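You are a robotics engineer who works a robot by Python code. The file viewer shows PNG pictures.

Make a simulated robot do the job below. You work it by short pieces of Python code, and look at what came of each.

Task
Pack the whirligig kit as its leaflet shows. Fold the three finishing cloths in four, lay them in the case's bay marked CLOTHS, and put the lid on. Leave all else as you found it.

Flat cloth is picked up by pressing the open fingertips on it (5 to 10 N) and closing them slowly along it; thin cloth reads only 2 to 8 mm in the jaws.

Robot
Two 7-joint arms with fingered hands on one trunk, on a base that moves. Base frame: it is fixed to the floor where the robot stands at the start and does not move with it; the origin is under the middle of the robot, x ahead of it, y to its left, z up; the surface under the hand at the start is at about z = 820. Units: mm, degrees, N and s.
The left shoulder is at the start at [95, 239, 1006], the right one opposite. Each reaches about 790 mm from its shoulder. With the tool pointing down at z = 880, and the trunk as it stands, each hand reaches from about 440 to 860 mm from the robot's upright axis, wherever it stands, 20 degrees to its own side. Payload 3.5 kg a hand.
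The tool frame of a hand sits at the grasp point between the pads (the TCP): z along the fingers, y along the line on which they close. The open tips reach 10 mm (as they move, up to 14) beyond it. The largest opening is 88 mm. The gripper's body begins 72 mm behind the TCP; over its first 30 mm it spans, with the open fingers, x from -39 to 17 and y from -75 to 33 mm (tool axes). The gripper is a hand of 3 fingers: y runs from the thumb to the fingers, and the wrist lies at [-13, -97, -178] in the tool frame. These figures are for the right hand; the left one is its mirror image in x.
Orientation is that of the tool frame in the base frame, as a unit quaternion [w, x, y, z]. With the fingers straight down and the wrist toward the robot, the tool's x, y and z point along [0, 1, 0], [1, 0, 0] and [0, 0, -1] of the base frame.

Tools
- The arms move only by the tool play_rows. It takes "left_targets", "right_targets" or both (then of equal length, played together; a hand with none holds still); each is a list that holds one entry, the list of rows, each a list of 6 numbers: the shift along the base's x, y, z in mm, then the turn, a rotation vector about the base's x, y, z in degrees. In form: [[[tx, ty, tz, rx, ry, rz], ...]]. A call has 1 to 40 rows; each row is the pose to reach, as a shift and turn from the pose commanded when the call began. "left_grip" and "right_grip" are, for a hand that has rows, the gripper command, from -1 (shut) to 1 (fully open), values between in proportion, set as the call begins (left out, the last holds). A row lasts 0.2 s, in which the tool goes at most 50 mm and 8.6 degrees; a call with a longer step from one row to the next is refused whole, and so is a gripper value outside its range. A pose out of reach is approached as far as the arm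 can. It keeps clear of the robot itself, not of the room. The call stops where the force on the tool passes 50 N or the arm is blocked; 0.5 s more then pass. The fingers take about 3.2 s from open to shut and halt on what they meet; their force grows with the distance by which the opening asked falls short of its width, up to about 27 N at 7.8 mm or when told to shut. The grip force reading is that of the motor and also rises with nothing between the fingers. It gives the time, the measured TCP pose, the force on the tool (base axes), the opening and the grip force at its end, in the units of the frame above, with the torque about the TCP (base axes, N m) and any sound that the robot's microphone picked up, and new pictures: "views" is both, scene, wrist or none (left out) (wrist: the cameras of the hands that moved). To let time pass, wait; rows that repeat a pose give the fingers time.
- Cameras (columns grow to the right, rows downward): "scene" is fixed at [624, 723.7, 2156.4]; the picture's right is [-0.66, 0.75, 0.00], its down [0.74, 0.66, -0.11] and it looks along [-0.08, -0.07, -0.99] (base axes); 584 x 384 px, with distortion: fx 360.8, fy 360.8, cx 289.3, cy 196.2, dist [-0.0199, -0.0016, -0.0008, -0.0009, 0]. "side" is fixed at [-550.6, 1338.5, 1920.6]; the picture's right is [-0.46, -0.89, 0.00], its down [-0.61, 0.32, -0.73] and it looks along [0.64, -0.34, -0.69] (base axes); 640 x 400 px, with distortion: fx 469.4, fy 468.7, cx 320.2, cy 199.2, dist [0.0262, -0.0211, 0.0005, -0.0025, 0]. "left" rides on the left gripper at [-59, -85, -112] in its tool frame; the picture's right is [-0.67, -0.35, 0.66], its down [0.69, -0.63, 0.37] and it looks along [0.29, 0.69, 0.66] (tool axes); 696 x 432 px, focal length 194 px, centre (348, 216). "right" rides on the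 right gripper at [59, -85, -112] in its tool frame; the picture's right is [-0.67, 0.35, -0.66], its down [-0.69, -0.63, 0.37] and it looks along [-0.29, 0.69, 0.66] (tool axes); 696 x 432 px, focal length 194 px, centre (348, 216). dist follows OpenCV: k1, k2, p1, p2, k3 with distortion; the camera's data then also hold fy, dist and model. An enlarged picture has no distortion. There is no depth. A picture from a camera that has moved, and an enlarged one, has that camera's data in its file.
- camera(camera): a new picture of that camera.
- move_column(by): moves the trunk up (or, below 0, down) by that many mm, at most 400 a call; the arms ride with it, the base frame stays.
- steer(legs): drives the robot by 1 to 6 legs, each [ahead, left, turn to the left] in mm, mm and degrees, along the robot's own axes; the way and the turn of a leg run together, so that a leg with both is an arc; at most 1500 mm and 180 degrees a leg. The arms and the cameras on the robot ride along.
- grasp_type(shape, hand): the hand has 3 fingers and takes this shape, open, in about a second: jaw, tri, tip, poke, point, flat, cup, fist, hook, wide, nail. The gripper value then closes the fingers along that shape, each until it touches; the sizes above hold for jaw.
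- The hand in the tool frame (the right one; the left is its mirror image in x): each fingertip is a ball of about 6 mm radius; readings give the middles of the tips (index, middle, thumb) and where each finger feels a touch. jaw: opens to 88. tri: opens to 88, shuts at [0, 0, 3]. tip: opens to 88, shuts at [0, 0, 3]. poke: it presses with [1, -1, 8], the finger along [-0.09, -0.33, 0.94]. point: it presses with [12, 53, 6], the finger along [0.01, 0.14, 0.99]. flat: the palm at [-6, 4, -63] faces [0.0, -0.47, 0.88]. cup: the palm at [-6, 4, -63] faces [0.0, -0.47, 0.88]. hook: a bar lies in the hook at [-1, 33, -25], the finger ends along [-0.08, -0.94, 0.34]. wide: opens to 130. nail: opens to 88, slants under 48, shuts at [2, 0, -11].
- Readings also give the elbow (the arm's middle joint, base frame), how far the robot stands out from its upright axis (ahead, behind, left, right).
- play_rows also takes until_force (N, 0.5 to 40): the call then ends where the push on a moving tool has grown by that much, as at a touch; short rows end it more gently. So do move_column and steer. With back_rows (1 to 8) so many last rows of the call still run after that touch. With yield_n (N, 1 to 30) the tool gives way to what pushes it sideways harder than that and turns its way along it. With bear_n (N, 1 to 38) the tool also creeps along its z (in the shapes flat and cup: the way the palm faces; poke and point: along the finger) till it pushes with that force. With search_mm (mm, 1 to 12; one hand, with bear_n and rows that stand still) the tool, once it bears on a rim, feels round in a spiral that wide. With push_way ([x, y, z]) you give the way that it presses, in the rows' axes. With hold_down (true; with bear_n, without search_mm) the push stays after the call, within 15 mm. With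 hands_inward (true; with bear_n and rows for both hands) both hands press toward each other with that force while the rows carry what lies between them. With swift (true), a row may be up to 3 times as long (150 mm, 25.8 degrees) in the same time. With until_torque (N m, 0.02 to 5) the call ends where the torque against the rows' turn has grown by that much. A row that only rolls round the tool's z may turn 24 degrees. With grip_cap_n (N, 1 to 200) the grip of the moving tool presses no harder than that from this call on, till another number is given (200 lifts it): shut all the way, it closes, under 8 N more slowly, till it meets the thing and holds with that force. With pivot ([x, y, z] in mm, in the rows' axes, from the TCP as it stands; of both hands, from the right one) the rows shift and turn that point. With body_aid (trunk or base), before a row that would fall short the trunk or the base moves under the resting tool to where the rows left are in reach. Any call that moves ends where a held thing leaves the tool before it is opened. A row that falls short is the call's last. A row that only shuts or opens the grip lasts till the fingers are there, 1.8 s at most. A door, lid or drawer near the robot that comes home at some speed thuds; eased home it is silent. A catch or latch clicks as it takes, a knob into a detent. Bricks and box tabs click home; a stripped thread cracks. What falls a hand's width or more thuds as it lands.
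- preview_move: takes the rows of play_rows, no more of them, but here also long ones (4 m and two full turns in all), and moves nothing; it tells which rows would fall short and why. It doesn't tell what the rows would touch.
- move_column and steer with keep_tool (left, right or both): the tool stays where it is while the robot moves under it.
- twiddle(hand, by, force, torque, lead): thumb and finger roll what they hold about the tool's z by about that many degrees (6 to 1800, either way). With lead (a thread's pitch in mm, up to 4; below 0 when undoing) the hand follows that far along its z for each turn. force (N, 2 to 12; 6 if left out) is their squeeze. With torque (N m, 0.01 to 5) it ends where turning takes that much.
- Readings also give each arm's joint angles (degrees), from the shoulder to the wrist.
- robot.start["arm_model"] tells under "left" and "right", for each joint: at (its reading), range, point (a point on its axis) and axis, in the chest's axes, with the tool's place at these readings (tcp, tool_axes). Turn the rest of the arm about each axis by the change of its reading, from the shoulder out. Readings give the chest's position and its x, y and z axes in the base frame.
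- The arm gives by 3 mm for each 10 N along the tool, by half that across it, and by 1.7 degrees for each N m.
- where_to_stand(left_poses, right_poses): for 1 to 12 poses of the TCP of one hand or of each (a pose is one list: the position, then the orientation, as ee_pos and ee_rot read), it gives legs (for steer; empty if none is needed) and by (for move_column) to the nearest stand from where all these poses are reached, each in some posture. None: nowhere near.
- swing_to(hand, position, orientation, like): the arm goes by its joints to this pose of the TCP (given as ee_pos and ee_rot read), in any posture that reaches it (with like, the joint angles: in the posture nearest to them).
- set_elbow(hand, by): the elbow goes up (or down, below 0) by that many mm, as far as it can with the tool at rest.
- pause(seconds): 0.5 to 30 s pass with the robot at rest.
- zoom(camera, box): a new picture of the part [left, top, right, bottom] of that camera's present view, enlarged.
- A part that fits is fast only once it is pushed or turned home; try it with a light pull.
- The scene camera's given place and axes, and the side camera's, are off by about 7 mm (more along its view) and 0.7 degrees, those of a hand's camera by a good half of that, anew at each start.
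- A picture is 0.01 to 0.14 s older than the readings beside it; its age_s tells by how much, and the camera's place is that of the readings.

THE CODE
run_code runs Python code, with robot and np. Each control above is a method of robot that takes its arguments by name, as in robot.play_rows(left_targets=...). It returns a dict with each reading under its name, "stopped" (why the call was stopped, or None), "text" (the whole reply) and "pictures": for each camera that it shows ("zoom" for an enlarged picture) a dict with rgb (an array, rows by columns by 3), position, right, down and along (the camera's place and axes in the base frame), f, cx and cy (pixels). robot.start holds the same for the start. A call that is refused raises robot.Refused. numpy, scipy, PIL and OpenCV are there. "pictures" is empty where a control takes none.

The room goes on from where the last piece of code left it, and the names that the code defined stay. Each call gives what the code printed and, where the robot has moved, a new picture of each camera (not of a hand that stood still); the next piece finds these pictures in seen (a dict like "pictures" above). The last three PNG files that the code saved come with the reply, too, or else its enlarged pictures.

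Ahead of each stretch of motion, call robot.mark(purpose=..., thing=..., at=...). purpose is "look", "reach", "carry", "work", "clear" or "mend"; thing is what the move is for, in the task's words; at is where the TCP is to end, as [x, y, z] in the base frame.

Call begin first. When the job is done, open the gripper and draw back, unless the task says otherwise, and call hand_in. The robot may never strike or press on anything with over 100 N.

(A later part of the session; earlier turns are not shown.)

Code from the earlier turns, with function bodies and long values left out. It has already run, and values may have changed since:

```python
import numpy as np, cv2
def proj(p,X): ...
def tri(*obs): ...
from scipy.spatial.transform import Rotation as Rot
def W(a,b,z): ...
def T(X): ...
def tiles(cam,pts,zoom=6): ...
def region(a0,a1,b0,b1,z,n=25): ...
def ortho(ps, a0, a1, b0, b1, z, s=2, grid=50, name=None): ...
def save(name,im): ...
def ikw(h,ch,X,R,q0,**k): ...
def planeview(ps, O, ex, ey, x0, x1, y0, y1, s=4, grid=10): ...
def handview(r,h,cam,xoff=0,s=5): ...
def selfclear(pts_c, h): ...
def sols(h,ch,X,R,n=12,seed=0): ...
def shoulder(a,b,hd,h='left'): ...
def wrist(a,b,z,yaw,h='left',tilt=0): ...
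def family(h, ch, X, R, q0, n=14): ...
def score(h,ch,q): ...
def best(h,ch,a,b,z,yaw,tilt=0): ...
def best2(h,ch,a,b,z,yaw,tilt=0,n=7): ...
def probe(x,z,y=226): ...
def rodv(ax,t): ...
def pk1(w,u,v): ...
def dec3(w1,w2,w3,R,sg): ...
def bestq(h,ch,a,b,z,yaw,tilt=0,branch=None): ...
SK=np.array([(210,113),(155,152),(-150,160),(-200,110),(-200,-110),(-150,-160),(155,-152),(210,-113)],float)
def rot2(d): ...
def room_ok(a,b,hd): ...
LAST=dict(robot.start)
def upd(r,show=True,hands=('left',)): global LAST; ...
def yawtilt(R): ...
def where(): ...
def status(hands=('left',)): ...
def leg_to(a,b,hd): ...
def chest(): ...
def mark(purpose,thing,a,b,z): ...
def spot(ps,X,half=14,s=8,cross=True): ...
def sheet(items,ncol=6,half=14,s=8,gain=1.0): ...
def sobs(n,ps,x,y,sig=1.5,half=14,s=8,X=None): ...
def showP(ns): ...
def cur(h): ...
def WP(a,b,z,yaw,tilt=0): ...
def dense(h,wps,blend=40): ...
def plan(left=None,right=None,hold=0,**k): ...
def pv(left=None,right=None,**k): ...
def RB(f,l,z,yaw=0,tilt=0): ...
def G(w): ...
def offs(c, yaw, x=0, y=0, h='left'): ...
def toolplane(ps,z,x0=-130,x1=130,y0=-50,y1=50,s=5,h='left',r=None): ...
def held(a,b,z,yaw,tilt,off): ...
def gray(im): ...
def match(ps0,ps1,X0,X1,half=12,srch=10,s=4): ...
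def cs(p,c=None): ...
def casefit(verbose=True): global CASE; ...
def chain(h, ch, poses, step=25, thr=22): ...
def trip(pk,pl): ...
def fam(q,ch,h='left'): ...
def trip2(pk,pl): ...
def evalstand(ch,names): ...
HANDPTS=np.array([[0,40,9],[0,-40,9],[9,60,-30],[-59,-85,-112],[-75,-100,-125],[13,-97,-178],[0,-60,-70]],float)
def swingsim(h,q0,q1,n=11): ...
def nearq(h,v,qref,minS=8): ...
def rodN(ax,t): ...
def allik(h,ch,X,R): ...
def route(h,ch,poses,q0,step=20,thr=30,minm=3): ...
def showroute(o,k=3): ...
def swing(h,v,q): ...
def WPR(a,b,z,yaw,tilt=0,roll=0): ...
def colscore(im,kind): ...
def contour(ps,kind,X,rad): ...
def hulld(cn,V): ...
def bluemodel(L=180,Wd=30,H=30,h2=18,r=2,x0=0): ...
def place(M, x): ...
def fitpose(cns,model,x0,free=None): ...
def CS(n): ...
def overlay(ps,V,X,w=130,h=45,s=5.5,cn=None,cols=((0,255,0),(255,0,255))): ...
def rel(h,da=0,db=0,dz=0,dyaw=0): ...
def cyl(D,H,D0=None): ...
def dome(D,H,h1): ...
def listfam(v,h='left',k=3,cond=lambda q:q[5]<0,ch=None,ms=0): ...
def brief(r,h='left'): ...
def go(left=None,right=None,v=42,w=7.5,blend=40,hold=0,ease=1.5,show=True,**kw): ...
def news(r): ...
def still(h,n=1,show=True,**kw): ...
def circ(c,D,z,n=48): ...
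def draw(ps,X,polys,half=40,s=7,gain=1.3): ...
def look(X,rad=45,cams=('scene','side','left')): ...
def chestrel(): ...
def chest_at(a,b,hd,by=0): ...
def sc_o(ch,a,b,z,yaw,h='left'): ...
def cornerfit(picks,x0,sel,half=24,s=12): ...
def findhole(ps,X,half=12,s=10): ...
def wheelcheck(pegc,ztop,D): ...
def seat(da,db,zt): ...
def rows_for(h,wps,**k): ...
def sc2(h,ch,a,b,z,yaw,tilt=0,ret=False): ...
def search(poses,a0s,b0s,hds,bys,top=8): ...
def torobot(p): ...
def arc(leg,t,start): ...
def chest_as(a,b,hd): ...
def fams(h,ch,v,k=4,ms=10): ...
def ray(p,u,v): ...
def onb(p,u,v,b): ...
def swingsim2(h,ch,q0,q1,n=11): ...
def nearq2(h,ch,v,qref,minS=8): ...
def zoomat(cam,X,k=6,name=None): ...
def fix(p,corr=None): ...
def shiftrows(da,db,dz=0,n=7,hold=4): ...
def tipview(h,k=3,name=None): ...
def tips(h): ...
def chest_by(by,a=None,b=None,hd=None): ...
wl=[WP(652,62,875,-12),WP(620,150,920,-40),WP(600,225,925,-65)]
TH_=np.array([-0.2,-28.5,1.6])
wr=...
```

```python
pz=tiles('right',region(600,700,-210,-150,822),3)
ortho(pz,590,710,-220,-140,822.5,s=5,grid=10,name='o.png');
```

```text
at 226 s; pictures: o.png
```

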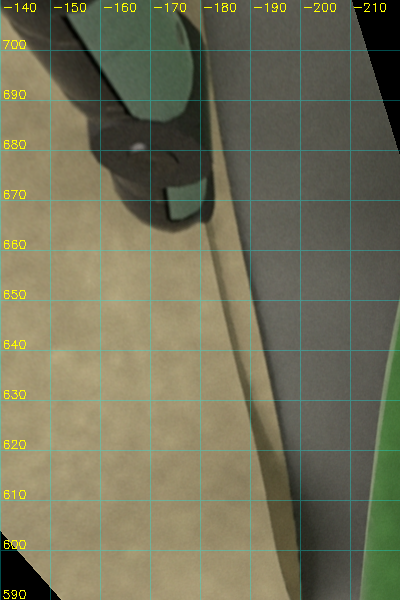

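```python
mark('reach','beige finishing cloth',652.5,-156.5,831)
go(None,[WP(652.5,-156.5,835.5,85)],v=22)
mark('work','beige finishing cloth',654,-135,831)
still('right',3,bear_n=7)
print(tips('right'))
r=robot.play_rows(right_targets=shiftrows(1,22),right_grip=-1,bear_n=7,grip_cap_n=13); upd(r,True,['right']); news(r); print(r['right_fingertips'])
save('tips.png',tipview('right',2.5)['rgb'])
ortho(tiles('scene',region(520,760,-220,140,821),6),520,760,-240,140,822.5,s=2.5,grid=50,name='o.png');
```

```text
t 226.9 stopped: None base [130.5 177.7  -6.7] chest z 1203.6
  right [ 652.7 -155.9  834.7] yaw/tilt/roll (np.float64(84.8), 0.1, 0.2) F [ 1.  -0.6 -0.7] w 44.2 gf 0.1 q [  53   34  -26   41  117 -102  -61] elbow [ 374. -215. 1064.]
t 227.9 stopped: None base [130.5 177.7  -6.7] chest z 1203.8
  right [ 652.8 -155.5  830.2] yaw/tilt/roll (np.float64(84.9), 0.2, -0.0) F [-0.1 -1.7  6.4] w 44.5 gf 0.1 q [  54   34  -26   39  116 -101  -63] elbow [ 376. -211. 1064.]
[[ 649.6 -128.5  826.9]
 [ 664.6 -129.   827.1]
 [ 649.6 -184.5  826.4]]
t 230.6 stopped: None base [130.5 177.7  -6.7] chest z 1203.7
  right [ 653.2 -133.6  831.3] yaw/tilt/roll (np.float64(84.8), 0.0, -0.0) F [-0.5 -2.5  7.6] w 0.0 gf 13.2 q [  52   33  -27   44  115 -100  -59] elbow [ 373. -209. 1057.]
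[[2.1, -0.8, 2.4], [-8.6, 0.3, 3.2], [-0.8, -13.2, 3.4]]
at 231 s; pictures: scene, right, side, tips.png, o.png
```

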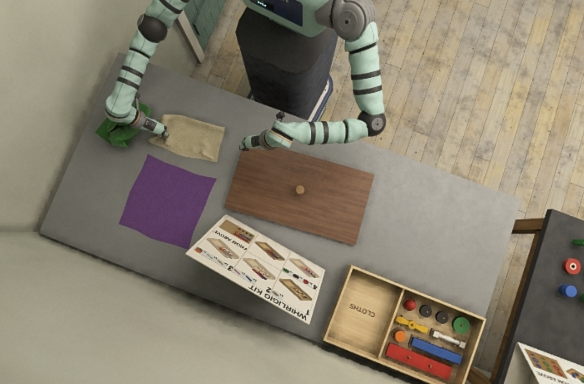

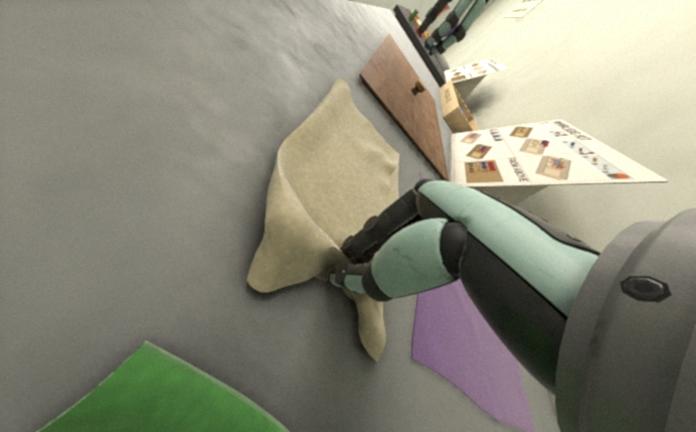

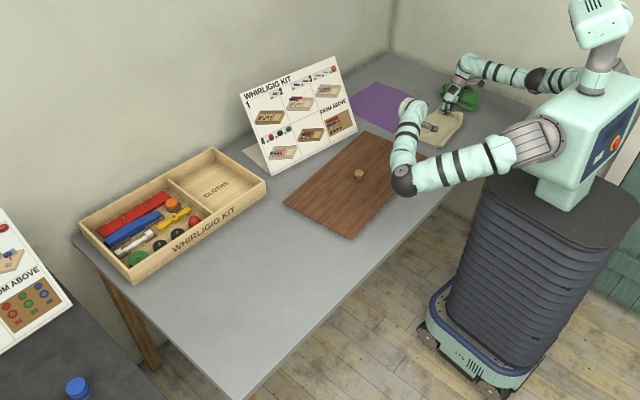

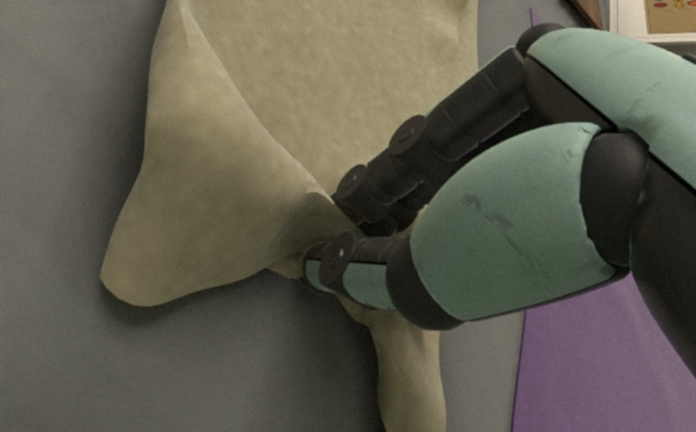

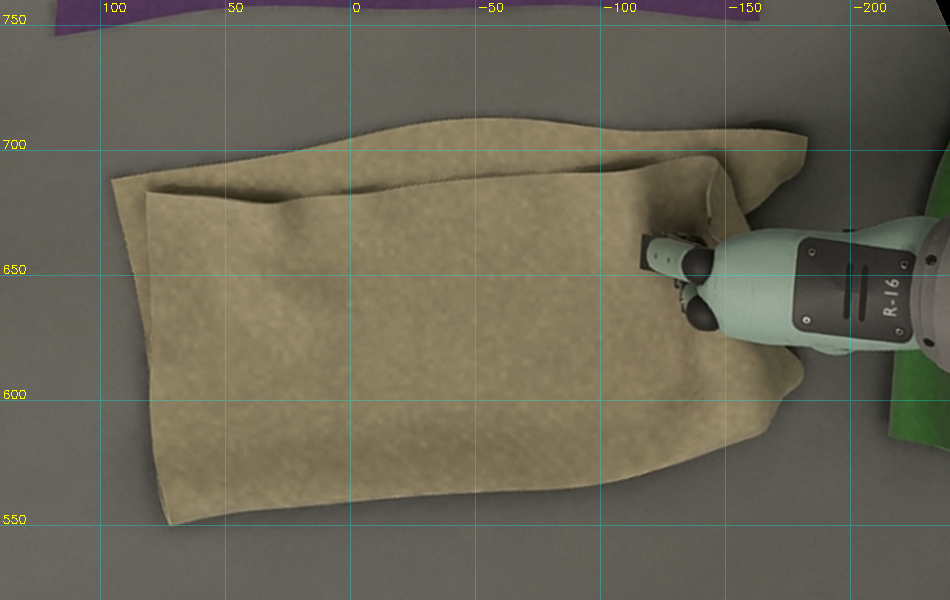

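```python
mark('work','beige finishing cloth',630,40,848)
r=go(None,[WP(651,-117,878,85),WP(642,-48,925,85)],v=22,blend=30)
save('tips.png',tipview('right',1.6)['rgb'])
zoomat('left',W(640,-40,870.),4,'l.png')
ortho(tiles('scene',region(520,760,-220,140,821),6),520,760,-240,140,822.5,s=2.5,grid=50,name='o.png');
```

```text
t 232.9 stopped: None base [130.5 177.7  -6.7] chest z 1203.6
  right [642.  -47.9 922.1] yaw/tilt/roll (np.float64(85.2), 0.0, 0.2) F [-1.  -0.9 -0.1] w 0.0 gf 12.8 q [  53   37  -31   72  118 -101  -32] elbow [ 370. -223. 1067.]
at 233 s; pictures: scene, right, side, tips.png, l.png, o.png
```

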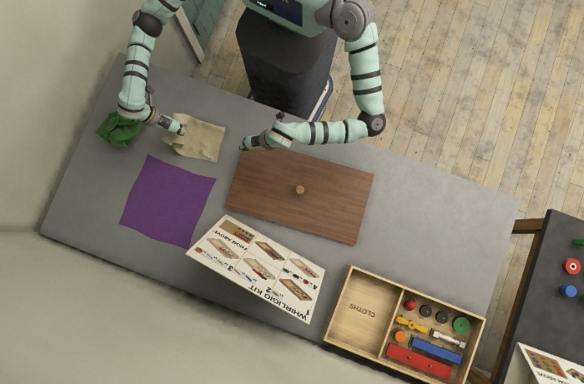

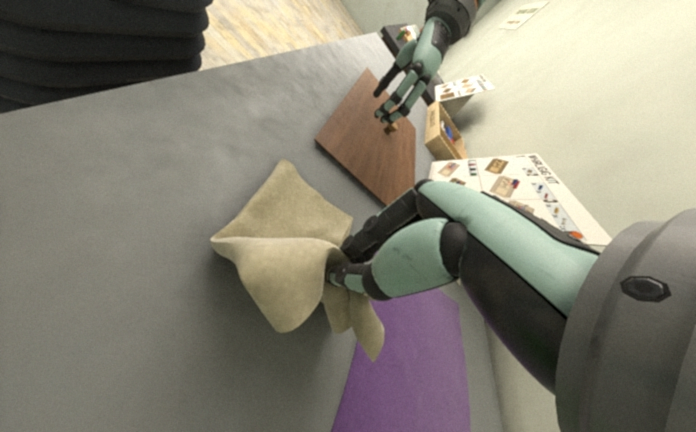

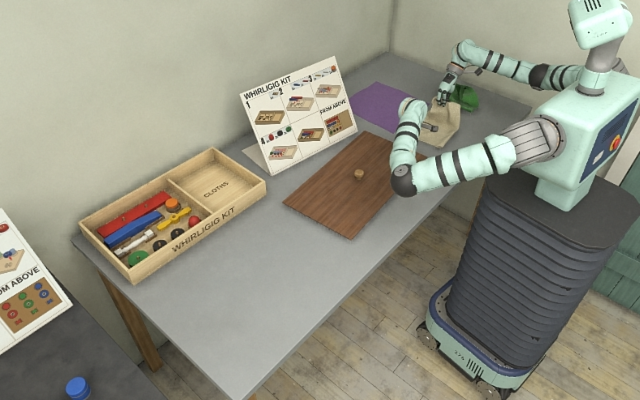

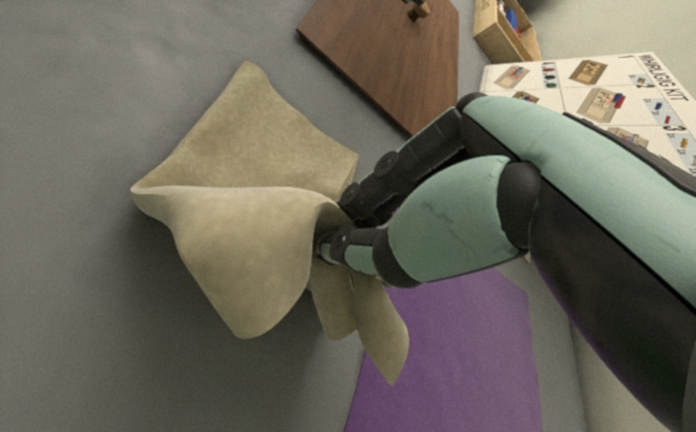

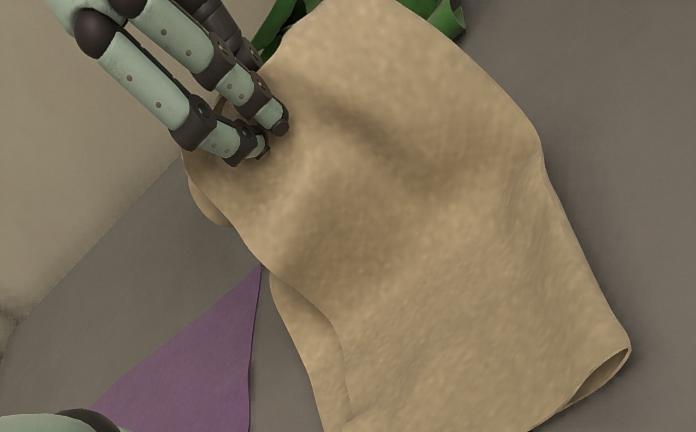

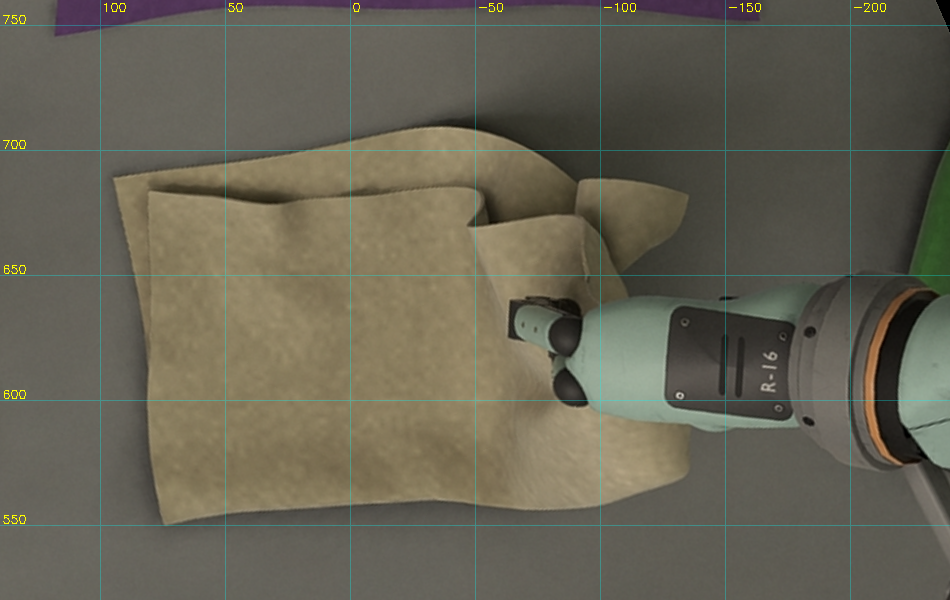

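```python
wr=[WP(636,-5,898,85,-25),WP(631,24,862,85,-48)]
print(chain('right',chest(),[(642,-48,922,85,0),(636,-5,898,85,-25),(631,24,862,85,-48)]) if 0 else '')
pv(None,wr,v=22,blend=20)
print(bestq('right',chest(),631,24,862,85,-48))
print(HANDPTS)
```

```text
8 rows: every row is in reach
(np.float64(41.579346680456894), array([ 84.6,  18.6, -91.9,  57.4, 113.3, -92.6,  -6.6]), array([ 452.4,  -91.5, 1156.6]))
[[   0.   40.    9.]
 [   0.  -40.    9.]
 [   9.   60.  -30.]
 [ -59.  -85. -112.]
 [ -75. -100. -125.]
 [  13.  -97. -178.]
 [   0.  -60.  -70.]]
at 233 s; pictures: scene, side
```

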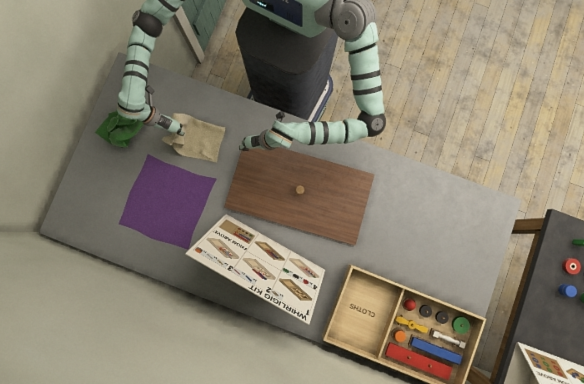

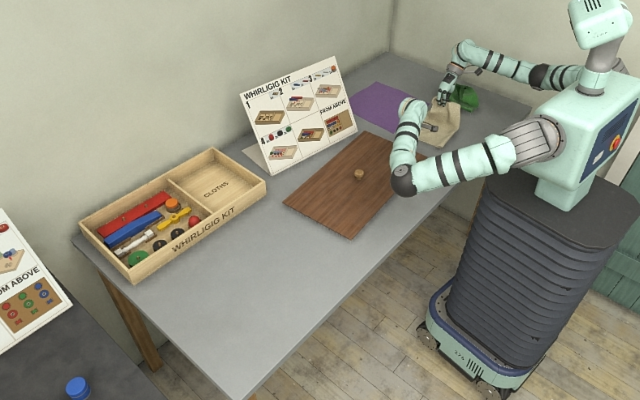

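```python
mark('work','beige finishing cloth',631,24,862)
r=go(None,wr,v=22,blend=20)
save('tips.png',tipview('right',1.6)['rgb'])
zoomat('left',W(630,0,850.),4,'l.png')
ortho(tiles('scene',region(520,760,-220,140,821),6),520,760,-240,140,822.5,s=2.5,grid=50,name='o.png');
```

```text
t 234.9 stopped: None base [130.5 177.7  -6.7] chest z 1203.6
  right [631.   23.8 862.3] yaw/tilt/roll (np.float64(84.7), -47.9, -0.3) F [-1.4 -2.9 -0.3] w 0.0 gf 13.0 q [  70   16  -62   60   95 -115   -1] elbow [ 430.  -97. 1092.]
at 235 s; pictures: scene, right, side, tips.png, l.png, o.png
```

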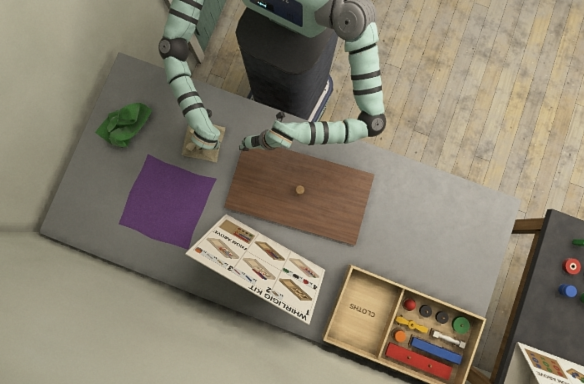

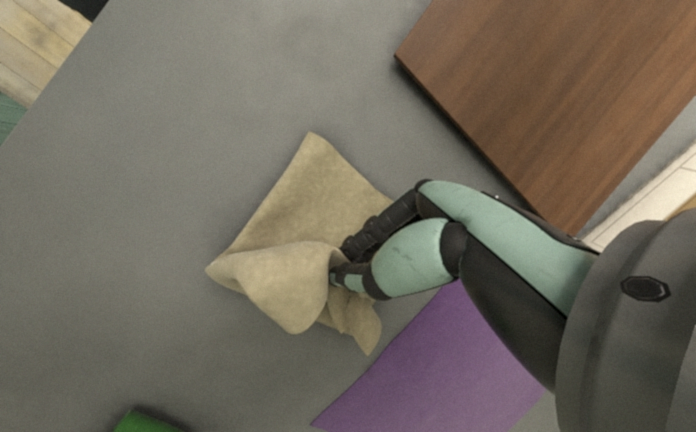

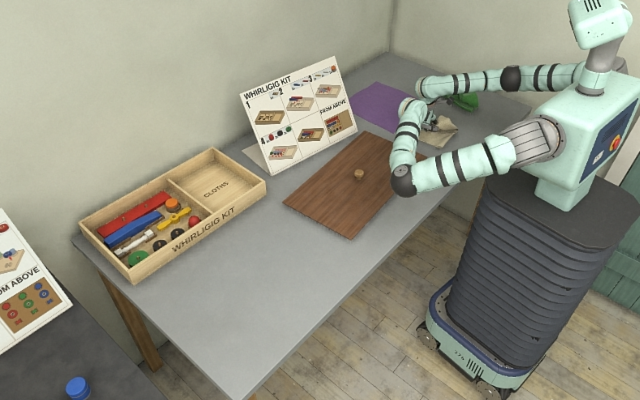

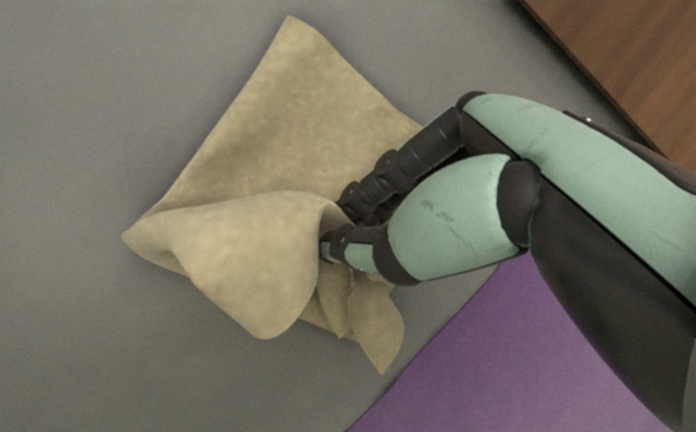

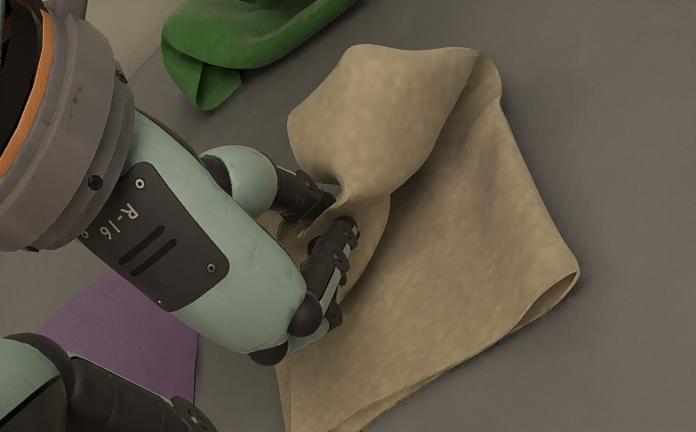

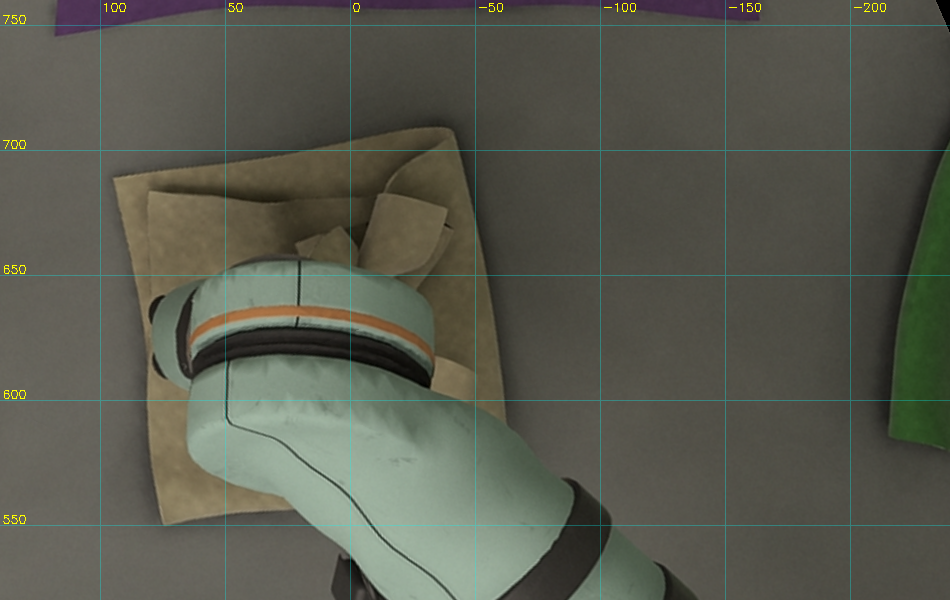

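```python
mark('clear','beige finishing cloth',631,24,862)
still('right',7,right_grip=G(40))
save('tips.png',tipview('right',1.6)['rgb'])
zoomat('left',W(630,0,850.),4,'l.png')
ortho(tiles('scene',region(520,760,-120,140,821),6),520,760,-120,140,822.5,s=2.5,grid=50,name='o.png'); print(tips('right'))
```

```text
t 237.9 stopped: None base [130.5 177.7  -6.7] chest z 1203.6
  right [631.1  23.4 861.2] yaw/tilt/roll (np.float64(84.7), -47.9, -0.3) F [-1.7 -3.  -0.1] w 39.5 gf 0.1 q [  70   16  -62   60   95 -114   -1] elbow [ 429.  -98. 1091.]
[[627.8  39.7 839.4]
 [641.3  37.9 840. ]
 [629.9   3.1 878.9]]
at 238 s; pictures: scene, right, side, tips.png, l.png, o.png
```

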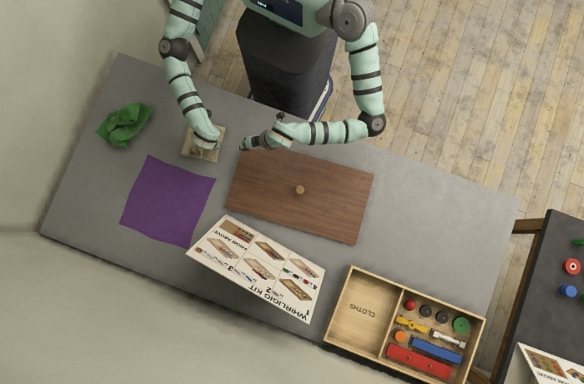

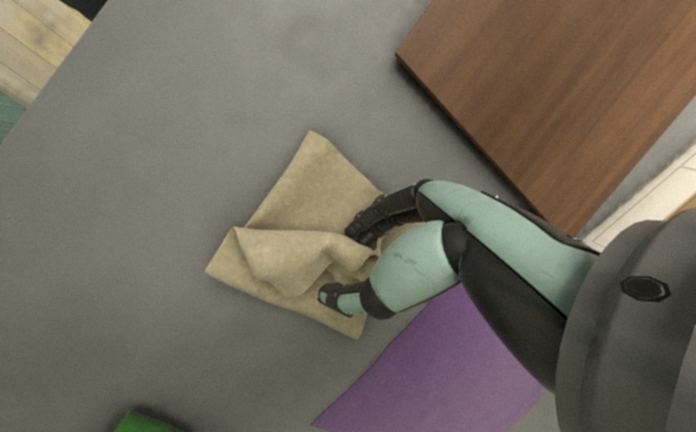

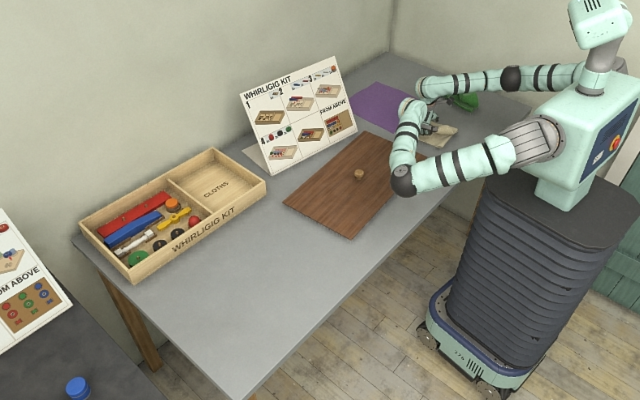

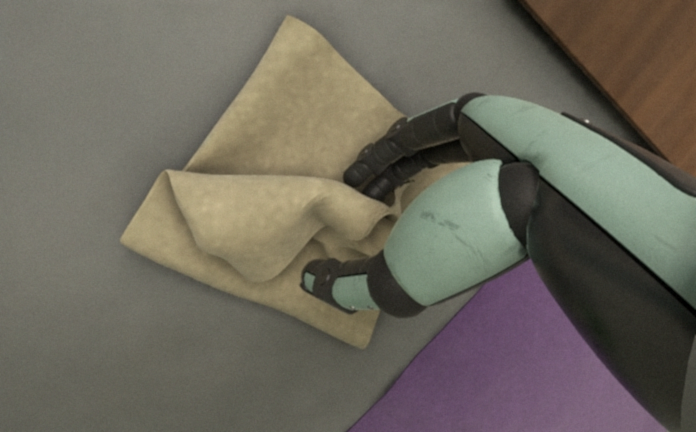

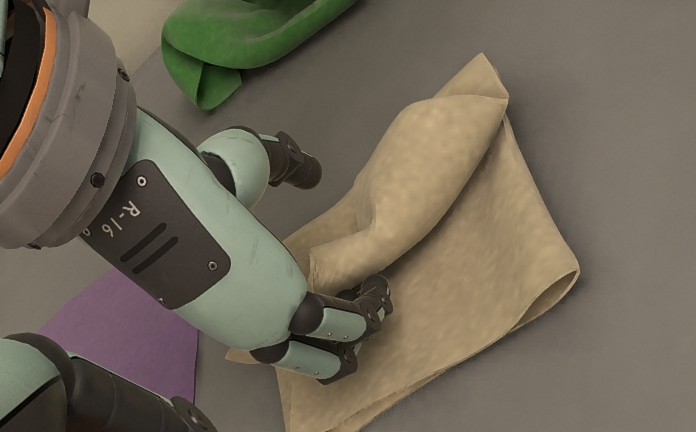

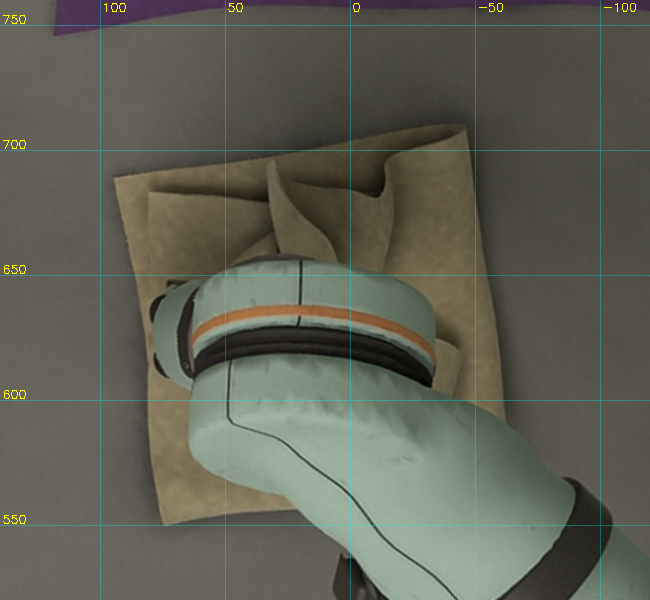

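```python
pr=tipview('right',1.6); pl=zoomat('left',W(630,0,850.),4)
for nm,ur,ul in [('fold corner',(122,240),(484,54)),('crease start',(165,170),(507,98)),('near left corner',(290,16),(578,271)),('ear bend',(205,252),(410,104)),('tip',(265,282),(360,172))]:
    X=tri((pr,*ur),(pl,*ul)); print(nm,T(X[0]),X[1])
a_=zoomat('right',W(610,-10,845.),3.5,'t1.png'); b_=zoomat('left',W(610,-10,845.),6,'t2.png'); c_=zoomat('side',W(610,-10,845.),8,'t3.png')
```

```text
fold corner [561.9 -58.6 837. ] [0.4, 0.4]
crease start [556.9 -16.2 840.3] [0.2, 0.2]
near left corner [553.8  75.7 828.1] [0.4, 0.4]
ear bend [592.  -30.2 856. ] [1.5, 1.5]
tip [628.1 -35.1 842.2] [1.4, 1.4]
at 238 s; pictures: t1.png, t2.png, t3.png
```

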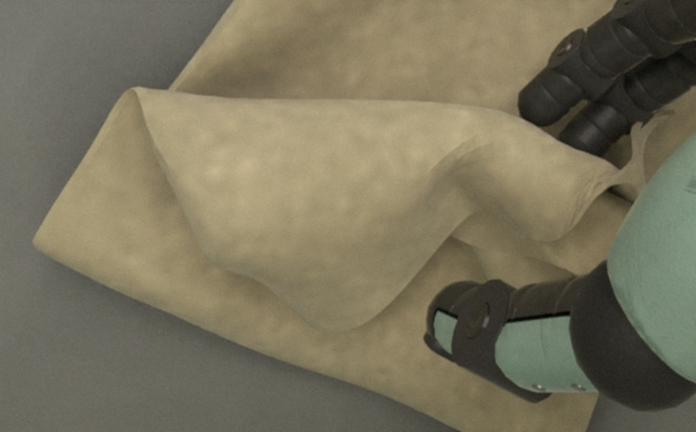

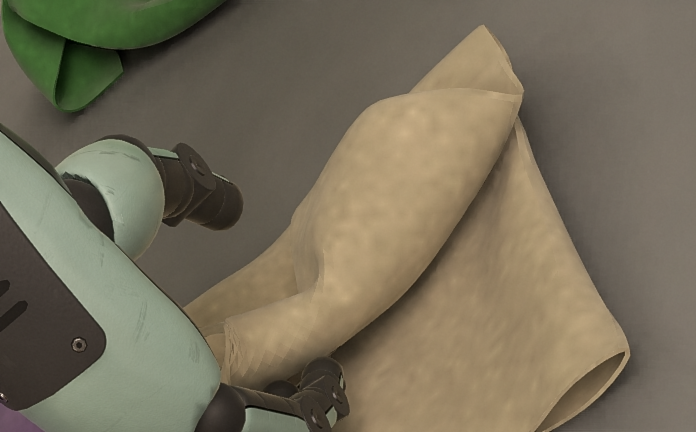

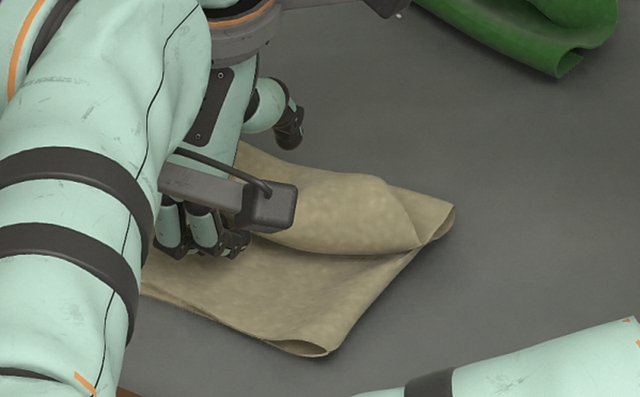

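```python
wr=[WP(630,52,868,85,-46),WP(622,55,915,82,-32),WP(570,-60,965,60,-8),WP(520,-150,965,35,0)]
pv(None,wr,v=30,blend=20)
mark('clear','beige finishing cloth',520,-150,965)
r=go(None,wr,v=30,blend=20)
def topview(a0,a1,b0,b1,z=824,s=3,name='o.png'):
    return ortho(tiles('scene',region(a0,a1,b0,b1,z),6),a0,a1,b0,b1,z,s=s,grid=50,name=name)
topview(520,740,-100,130,828,3.5)
b_=zoomat('left',W(625,10,835.),5,'t2.png'); c_=zoomat('side',W(625,10,835.),7,'t3.png')
```

```text
13 rows: every row is in reach
t 241.1 stopped: None base [130.5 177.7  -6.7] chest z 1204.4
  right [ 520.3 -150.9  965.5] yaw/tilt/roll (np.float64(35.5), 0.0, 0.0) F [-0.3 -1.4 -1. ] w 39.5 gf 0.1 q [ 20  66 -12 120  96 -79  19] elbow [ 195. -343. 1087.]
at 241 s; pictures: scene, right, side, o.png, t2.png, t3.png
```

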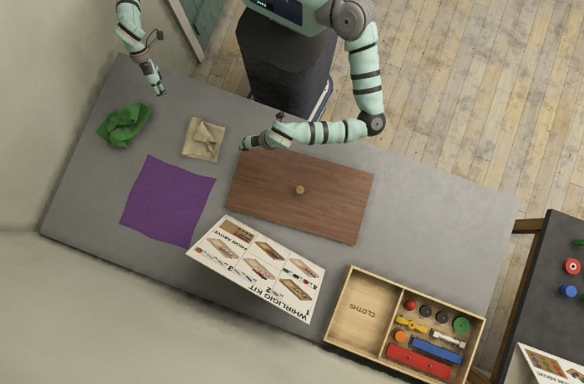

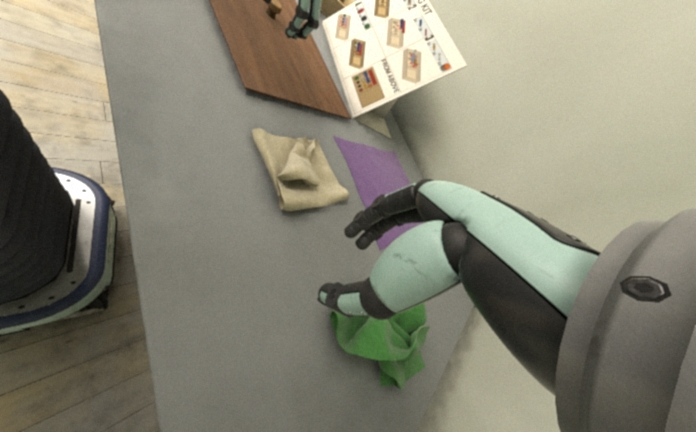

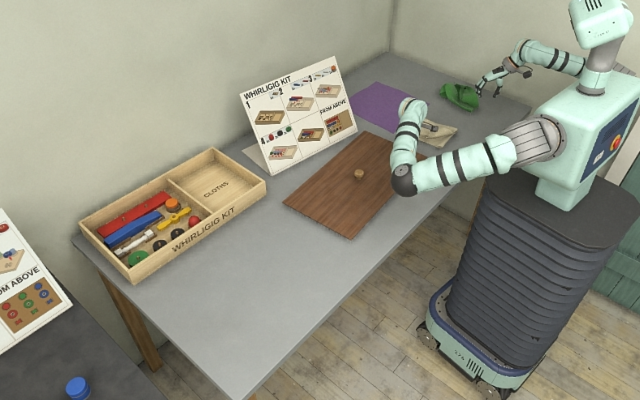

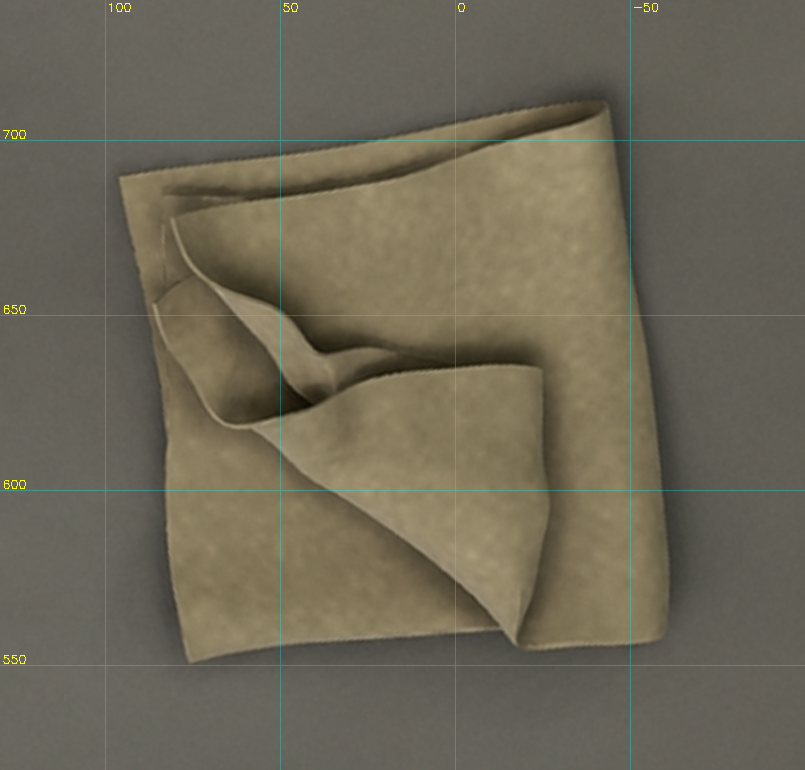

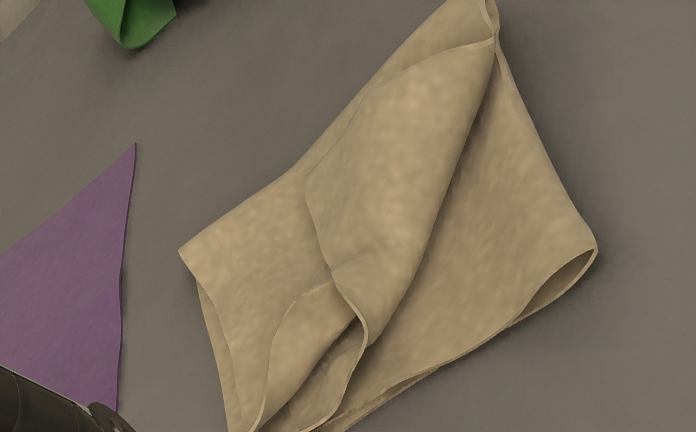

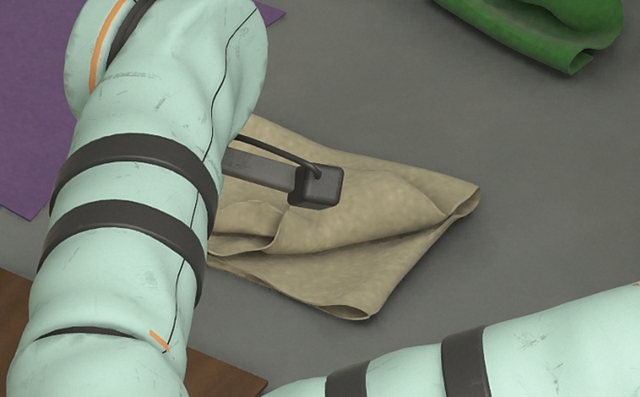

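```python
a_=zoomat('right',W(625,10,835.),6,'t1.png'); c_=zoomat('scene',W(625,10,835.),7,'t3.png')
for nm,X in [('tip',(635,-24,840.))]: print(proj(a_,W(*X)),proj(c_,W(*X)),proj(b_,W(*X)))
```

```text
[420.1 312.9] [225.6 184.2] [310.1 160.9]
at 241 s; pictures: t1.png, t3.png
```

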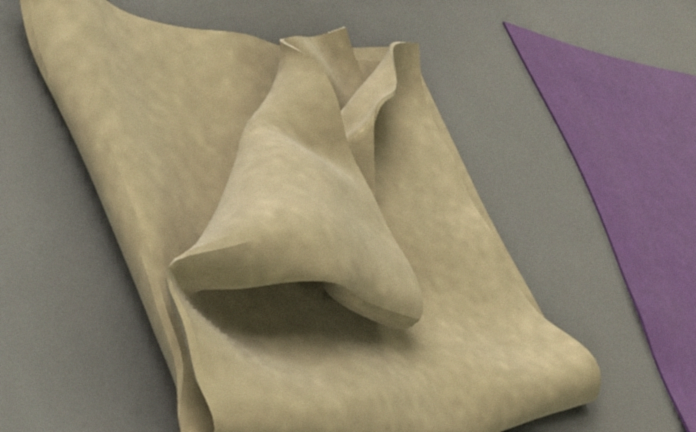

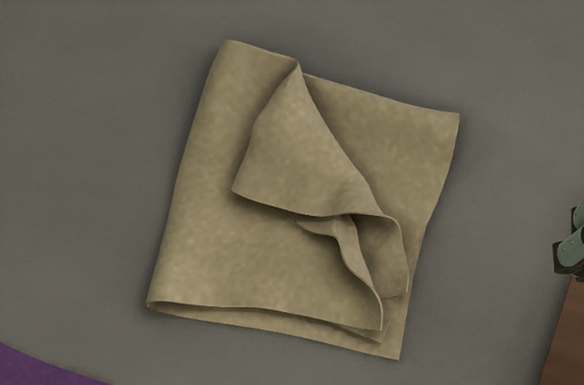

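```python
FI=np.array([2,49.5,2.5])
wl=[held(625,30,915,-58,-8,FI),held(624,-44,880,-55,-15,FI),held(622,-42,839.5,-55,-15,FI),held(603,-17,838,-55,-15,FI),held(578,18,842,-55,-15,FI),held(556,60,838,-55,-12,FI),held(548,82,852,-57,-8,FI),WP(560,140,900,-70)]
pv(wl[:3],None,v=30,blend=12)
mark('mend','beige finishing cloth',594,-2,852)
r=go(wl[:3],None,v=30,blend=12,left_grip=1)
print(tips('left'))
a_=zoomat('right',W(615,-10,845.),5,'t1.png'); save('t2.png',tipview('left',2)['rgb'])
```

```text
11 rows: every row is in reach
t 244.4 stopped: None base [130.5 177.7  -6.7] chest z 1204.5
  left [593.1  -3.7 854.9] yaw/tilt/roll (np.float64(-54.9), -15.2, 0.1) F [-0.7 -1.2  0.3] w 82.3 gf 0.0 q [ 68   4 -61  61  73 -81  42] elbow [ 462.  308. 1074.]
[[614.7 -43.2 839.4]
 [627.9 -38.3 839.3]
 [564.9  36.2 865.8]]
at 244 s; pictures: scene, left, side, t1.png, t2.png
```

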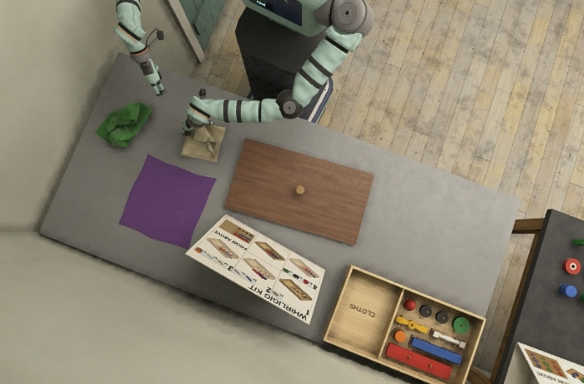

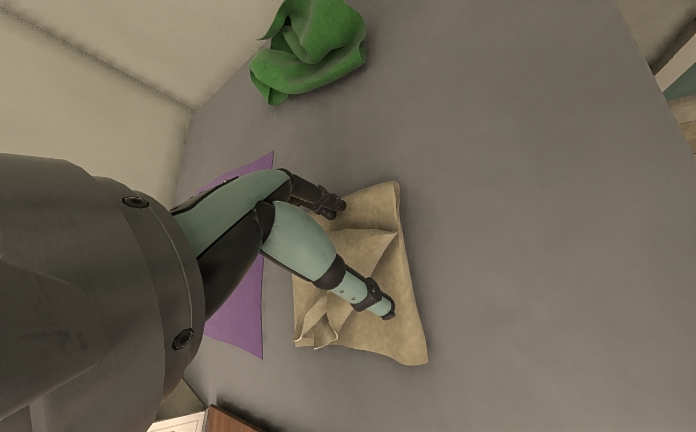

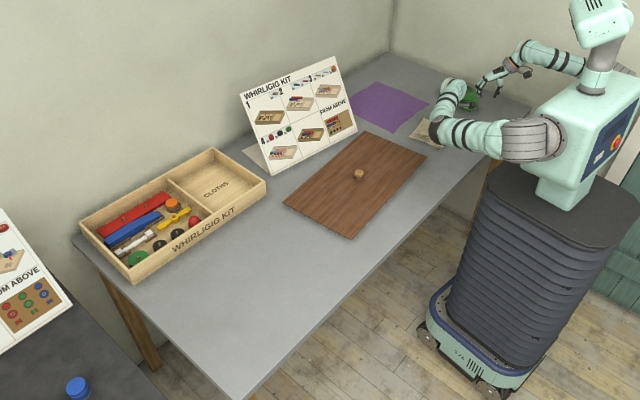

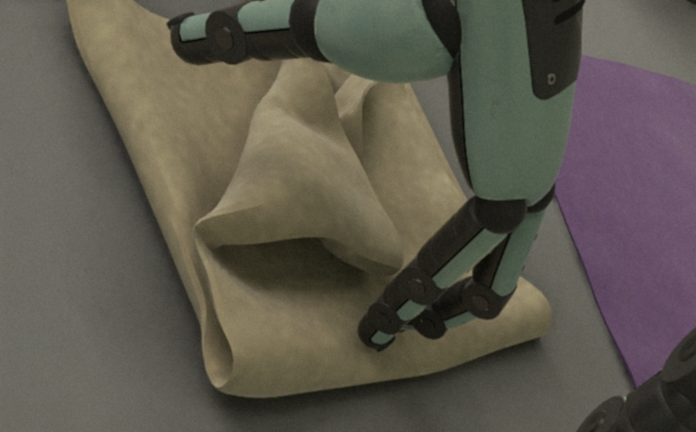

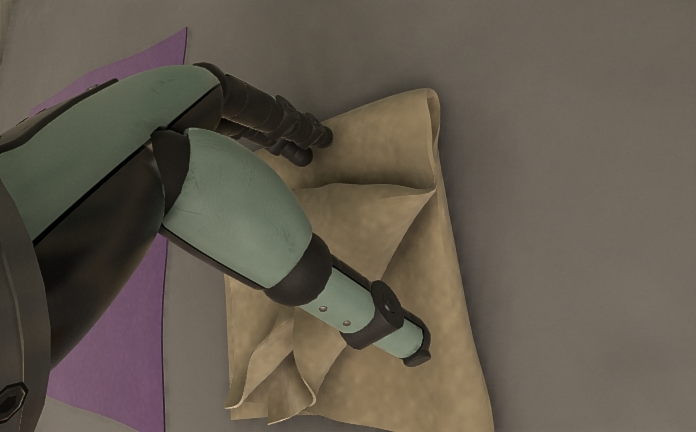

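```python
wl2=[held(604,-22,837.5,-55,-15,FI),held(582,16,843,-55,-15,FI),held(560,58,839,-55,-12,FI),held(550,82,850,-57,-8,FI),WP(560,150,900,-70)]
pv(wl2,None,v=15,blend=10)
mark('mend','beige finishing cloth',560,150,900)
r=go(wl2,None,v=15,blend=10)
topview(500,740,-100,130,828,3.5)
a_=zoomat('right',W(615,10,835.),5,'t1.png'); b_=zoomat('left',W(620,10,830.),3,'t2.png')
```

```text
16 rows: every row is in reach
t 248.7 stopped: None base [130.5 177.7  -6.7] chest z 1204.5
  left [559.9 149.6 899.9] yaw/tilt/roll (np.float64(-69.9), 0.1, 0.2) F [-0.7 -0.2 -1.5] w 82.3 gf 0.0 q [ 51  40 -56 110  76 -70  27] elbow [ 445.  518. 1060.]
at 249 s; pictures: scene, left, side, o.png, t1.png, t2.png
```

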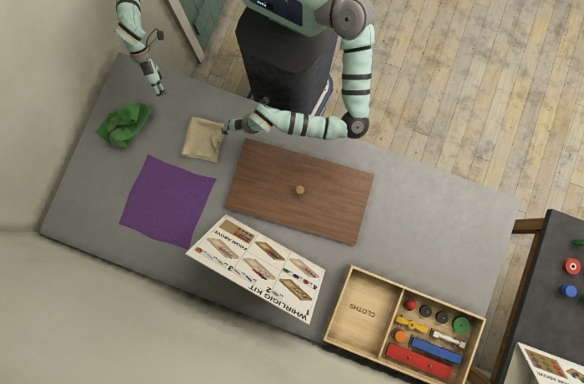

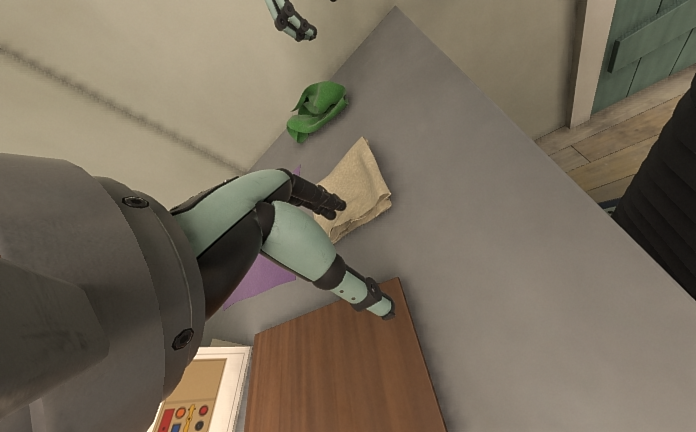

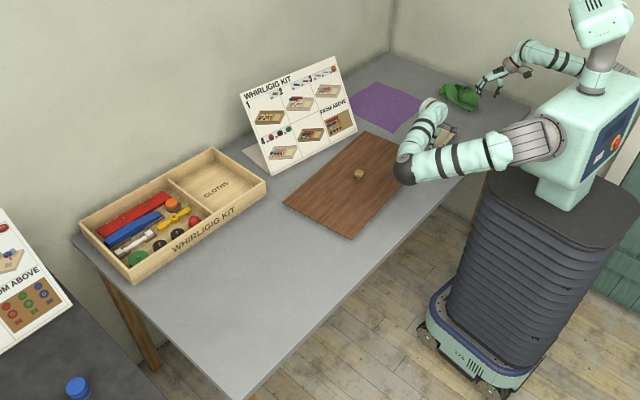

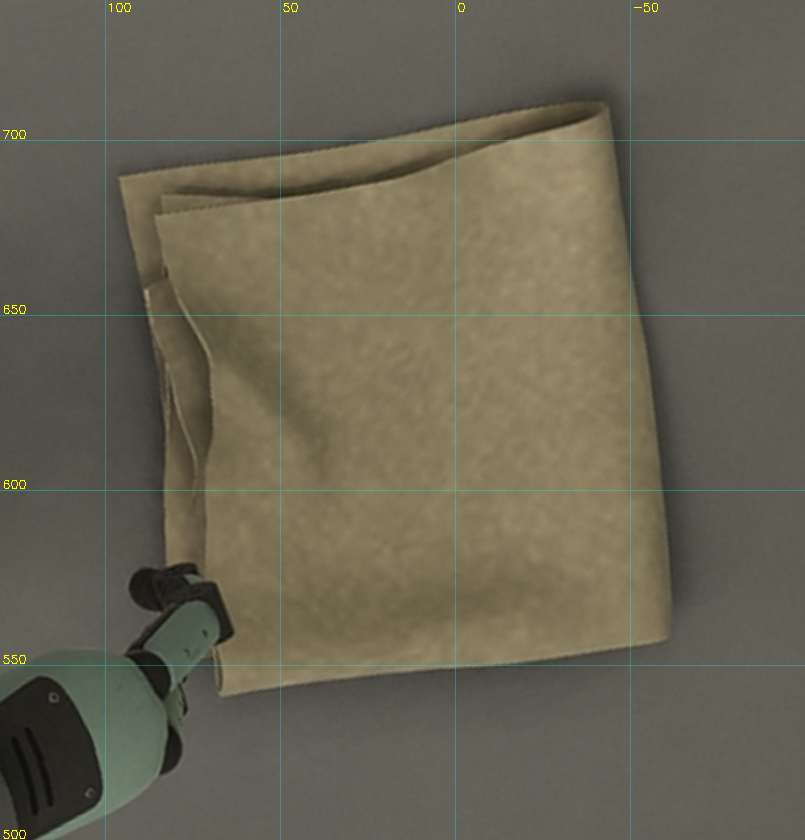

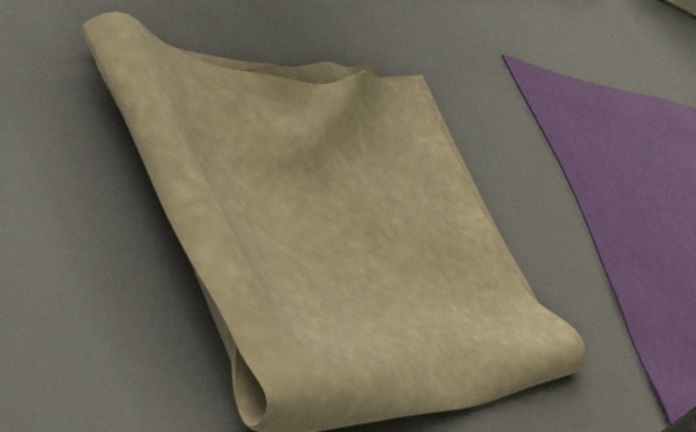

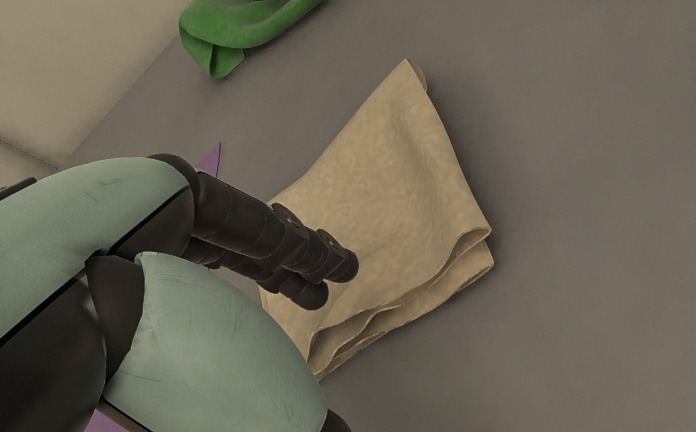

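```python
def search2(poses,a0s,b0s,hds,bys,top=10,fn=None,lim=392):
    R_=[]
    for by in bys:
        for hd in hds:
            for a0 in a0s:
                if (SK@rot2(hd).T)[:,0].max()+a0>lim: continue
                for b0 in b0s:
                    c=chest_by(by,a0,b0,hd); s=[]
                    for h,*v in poses:
                        s.append(sc2(h,c,*v) if h=='left' else bestq(h,c,*v)[0])
                        if s[-1]<0: break
                    if min(s)>=0: R_.append((min(s),(a0,b0,hd,by),np.round(s).astype(int)))
    for x in sorted(R_,key=lambda x:-x[0])[:top]: print('  ',x[1],x[2])
    return R_
import time; t=time.time()
poses=[('left',1075,793,842,-8,22),('left',900,793,985,-8,10)]
for by in (0,-60,-120):
    print(by); search2(poses,[150,165,180],[400,500,600,700,800],[-75,-60,-45,-30,-15,0],[by],6)
print(time.time()-t)
```

```text
0
   (180, 800, -75, 0) [37 50]
   (180, 700, -75, 0) [28 46]
   (180, 800, -60, 0) [24 63]
   (165, 800, -75, 0) [24 51]
   (180, 700, -60, 0) [24 54]
   (165, 700, -75, 0) [11 47]
-60
   (180, 800, -60, -60) [57 57]
   (165, 800, -60, -60) [48 59]
   (180, 700, -60, -60) [52 47]
   (165, 800, -75, -60) [49 45]
   (165, 700, -60, -60) [44 49]
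   (180, 800, -75, -60) [52 44]
-120
   (150, 800, -60, -120) [57 53]
   (165, 800, -60, -120) [65 52]
   (150, 700, -45, -120) [51 64]
   (150, 800, -45, -120) [51 63]
   (180, 800, -60, -120) [60 50]
   (165, 700, -60, -120) [53 50]
0.905951976776123
at 249 s; pictures: none, as the robot has not moved
```

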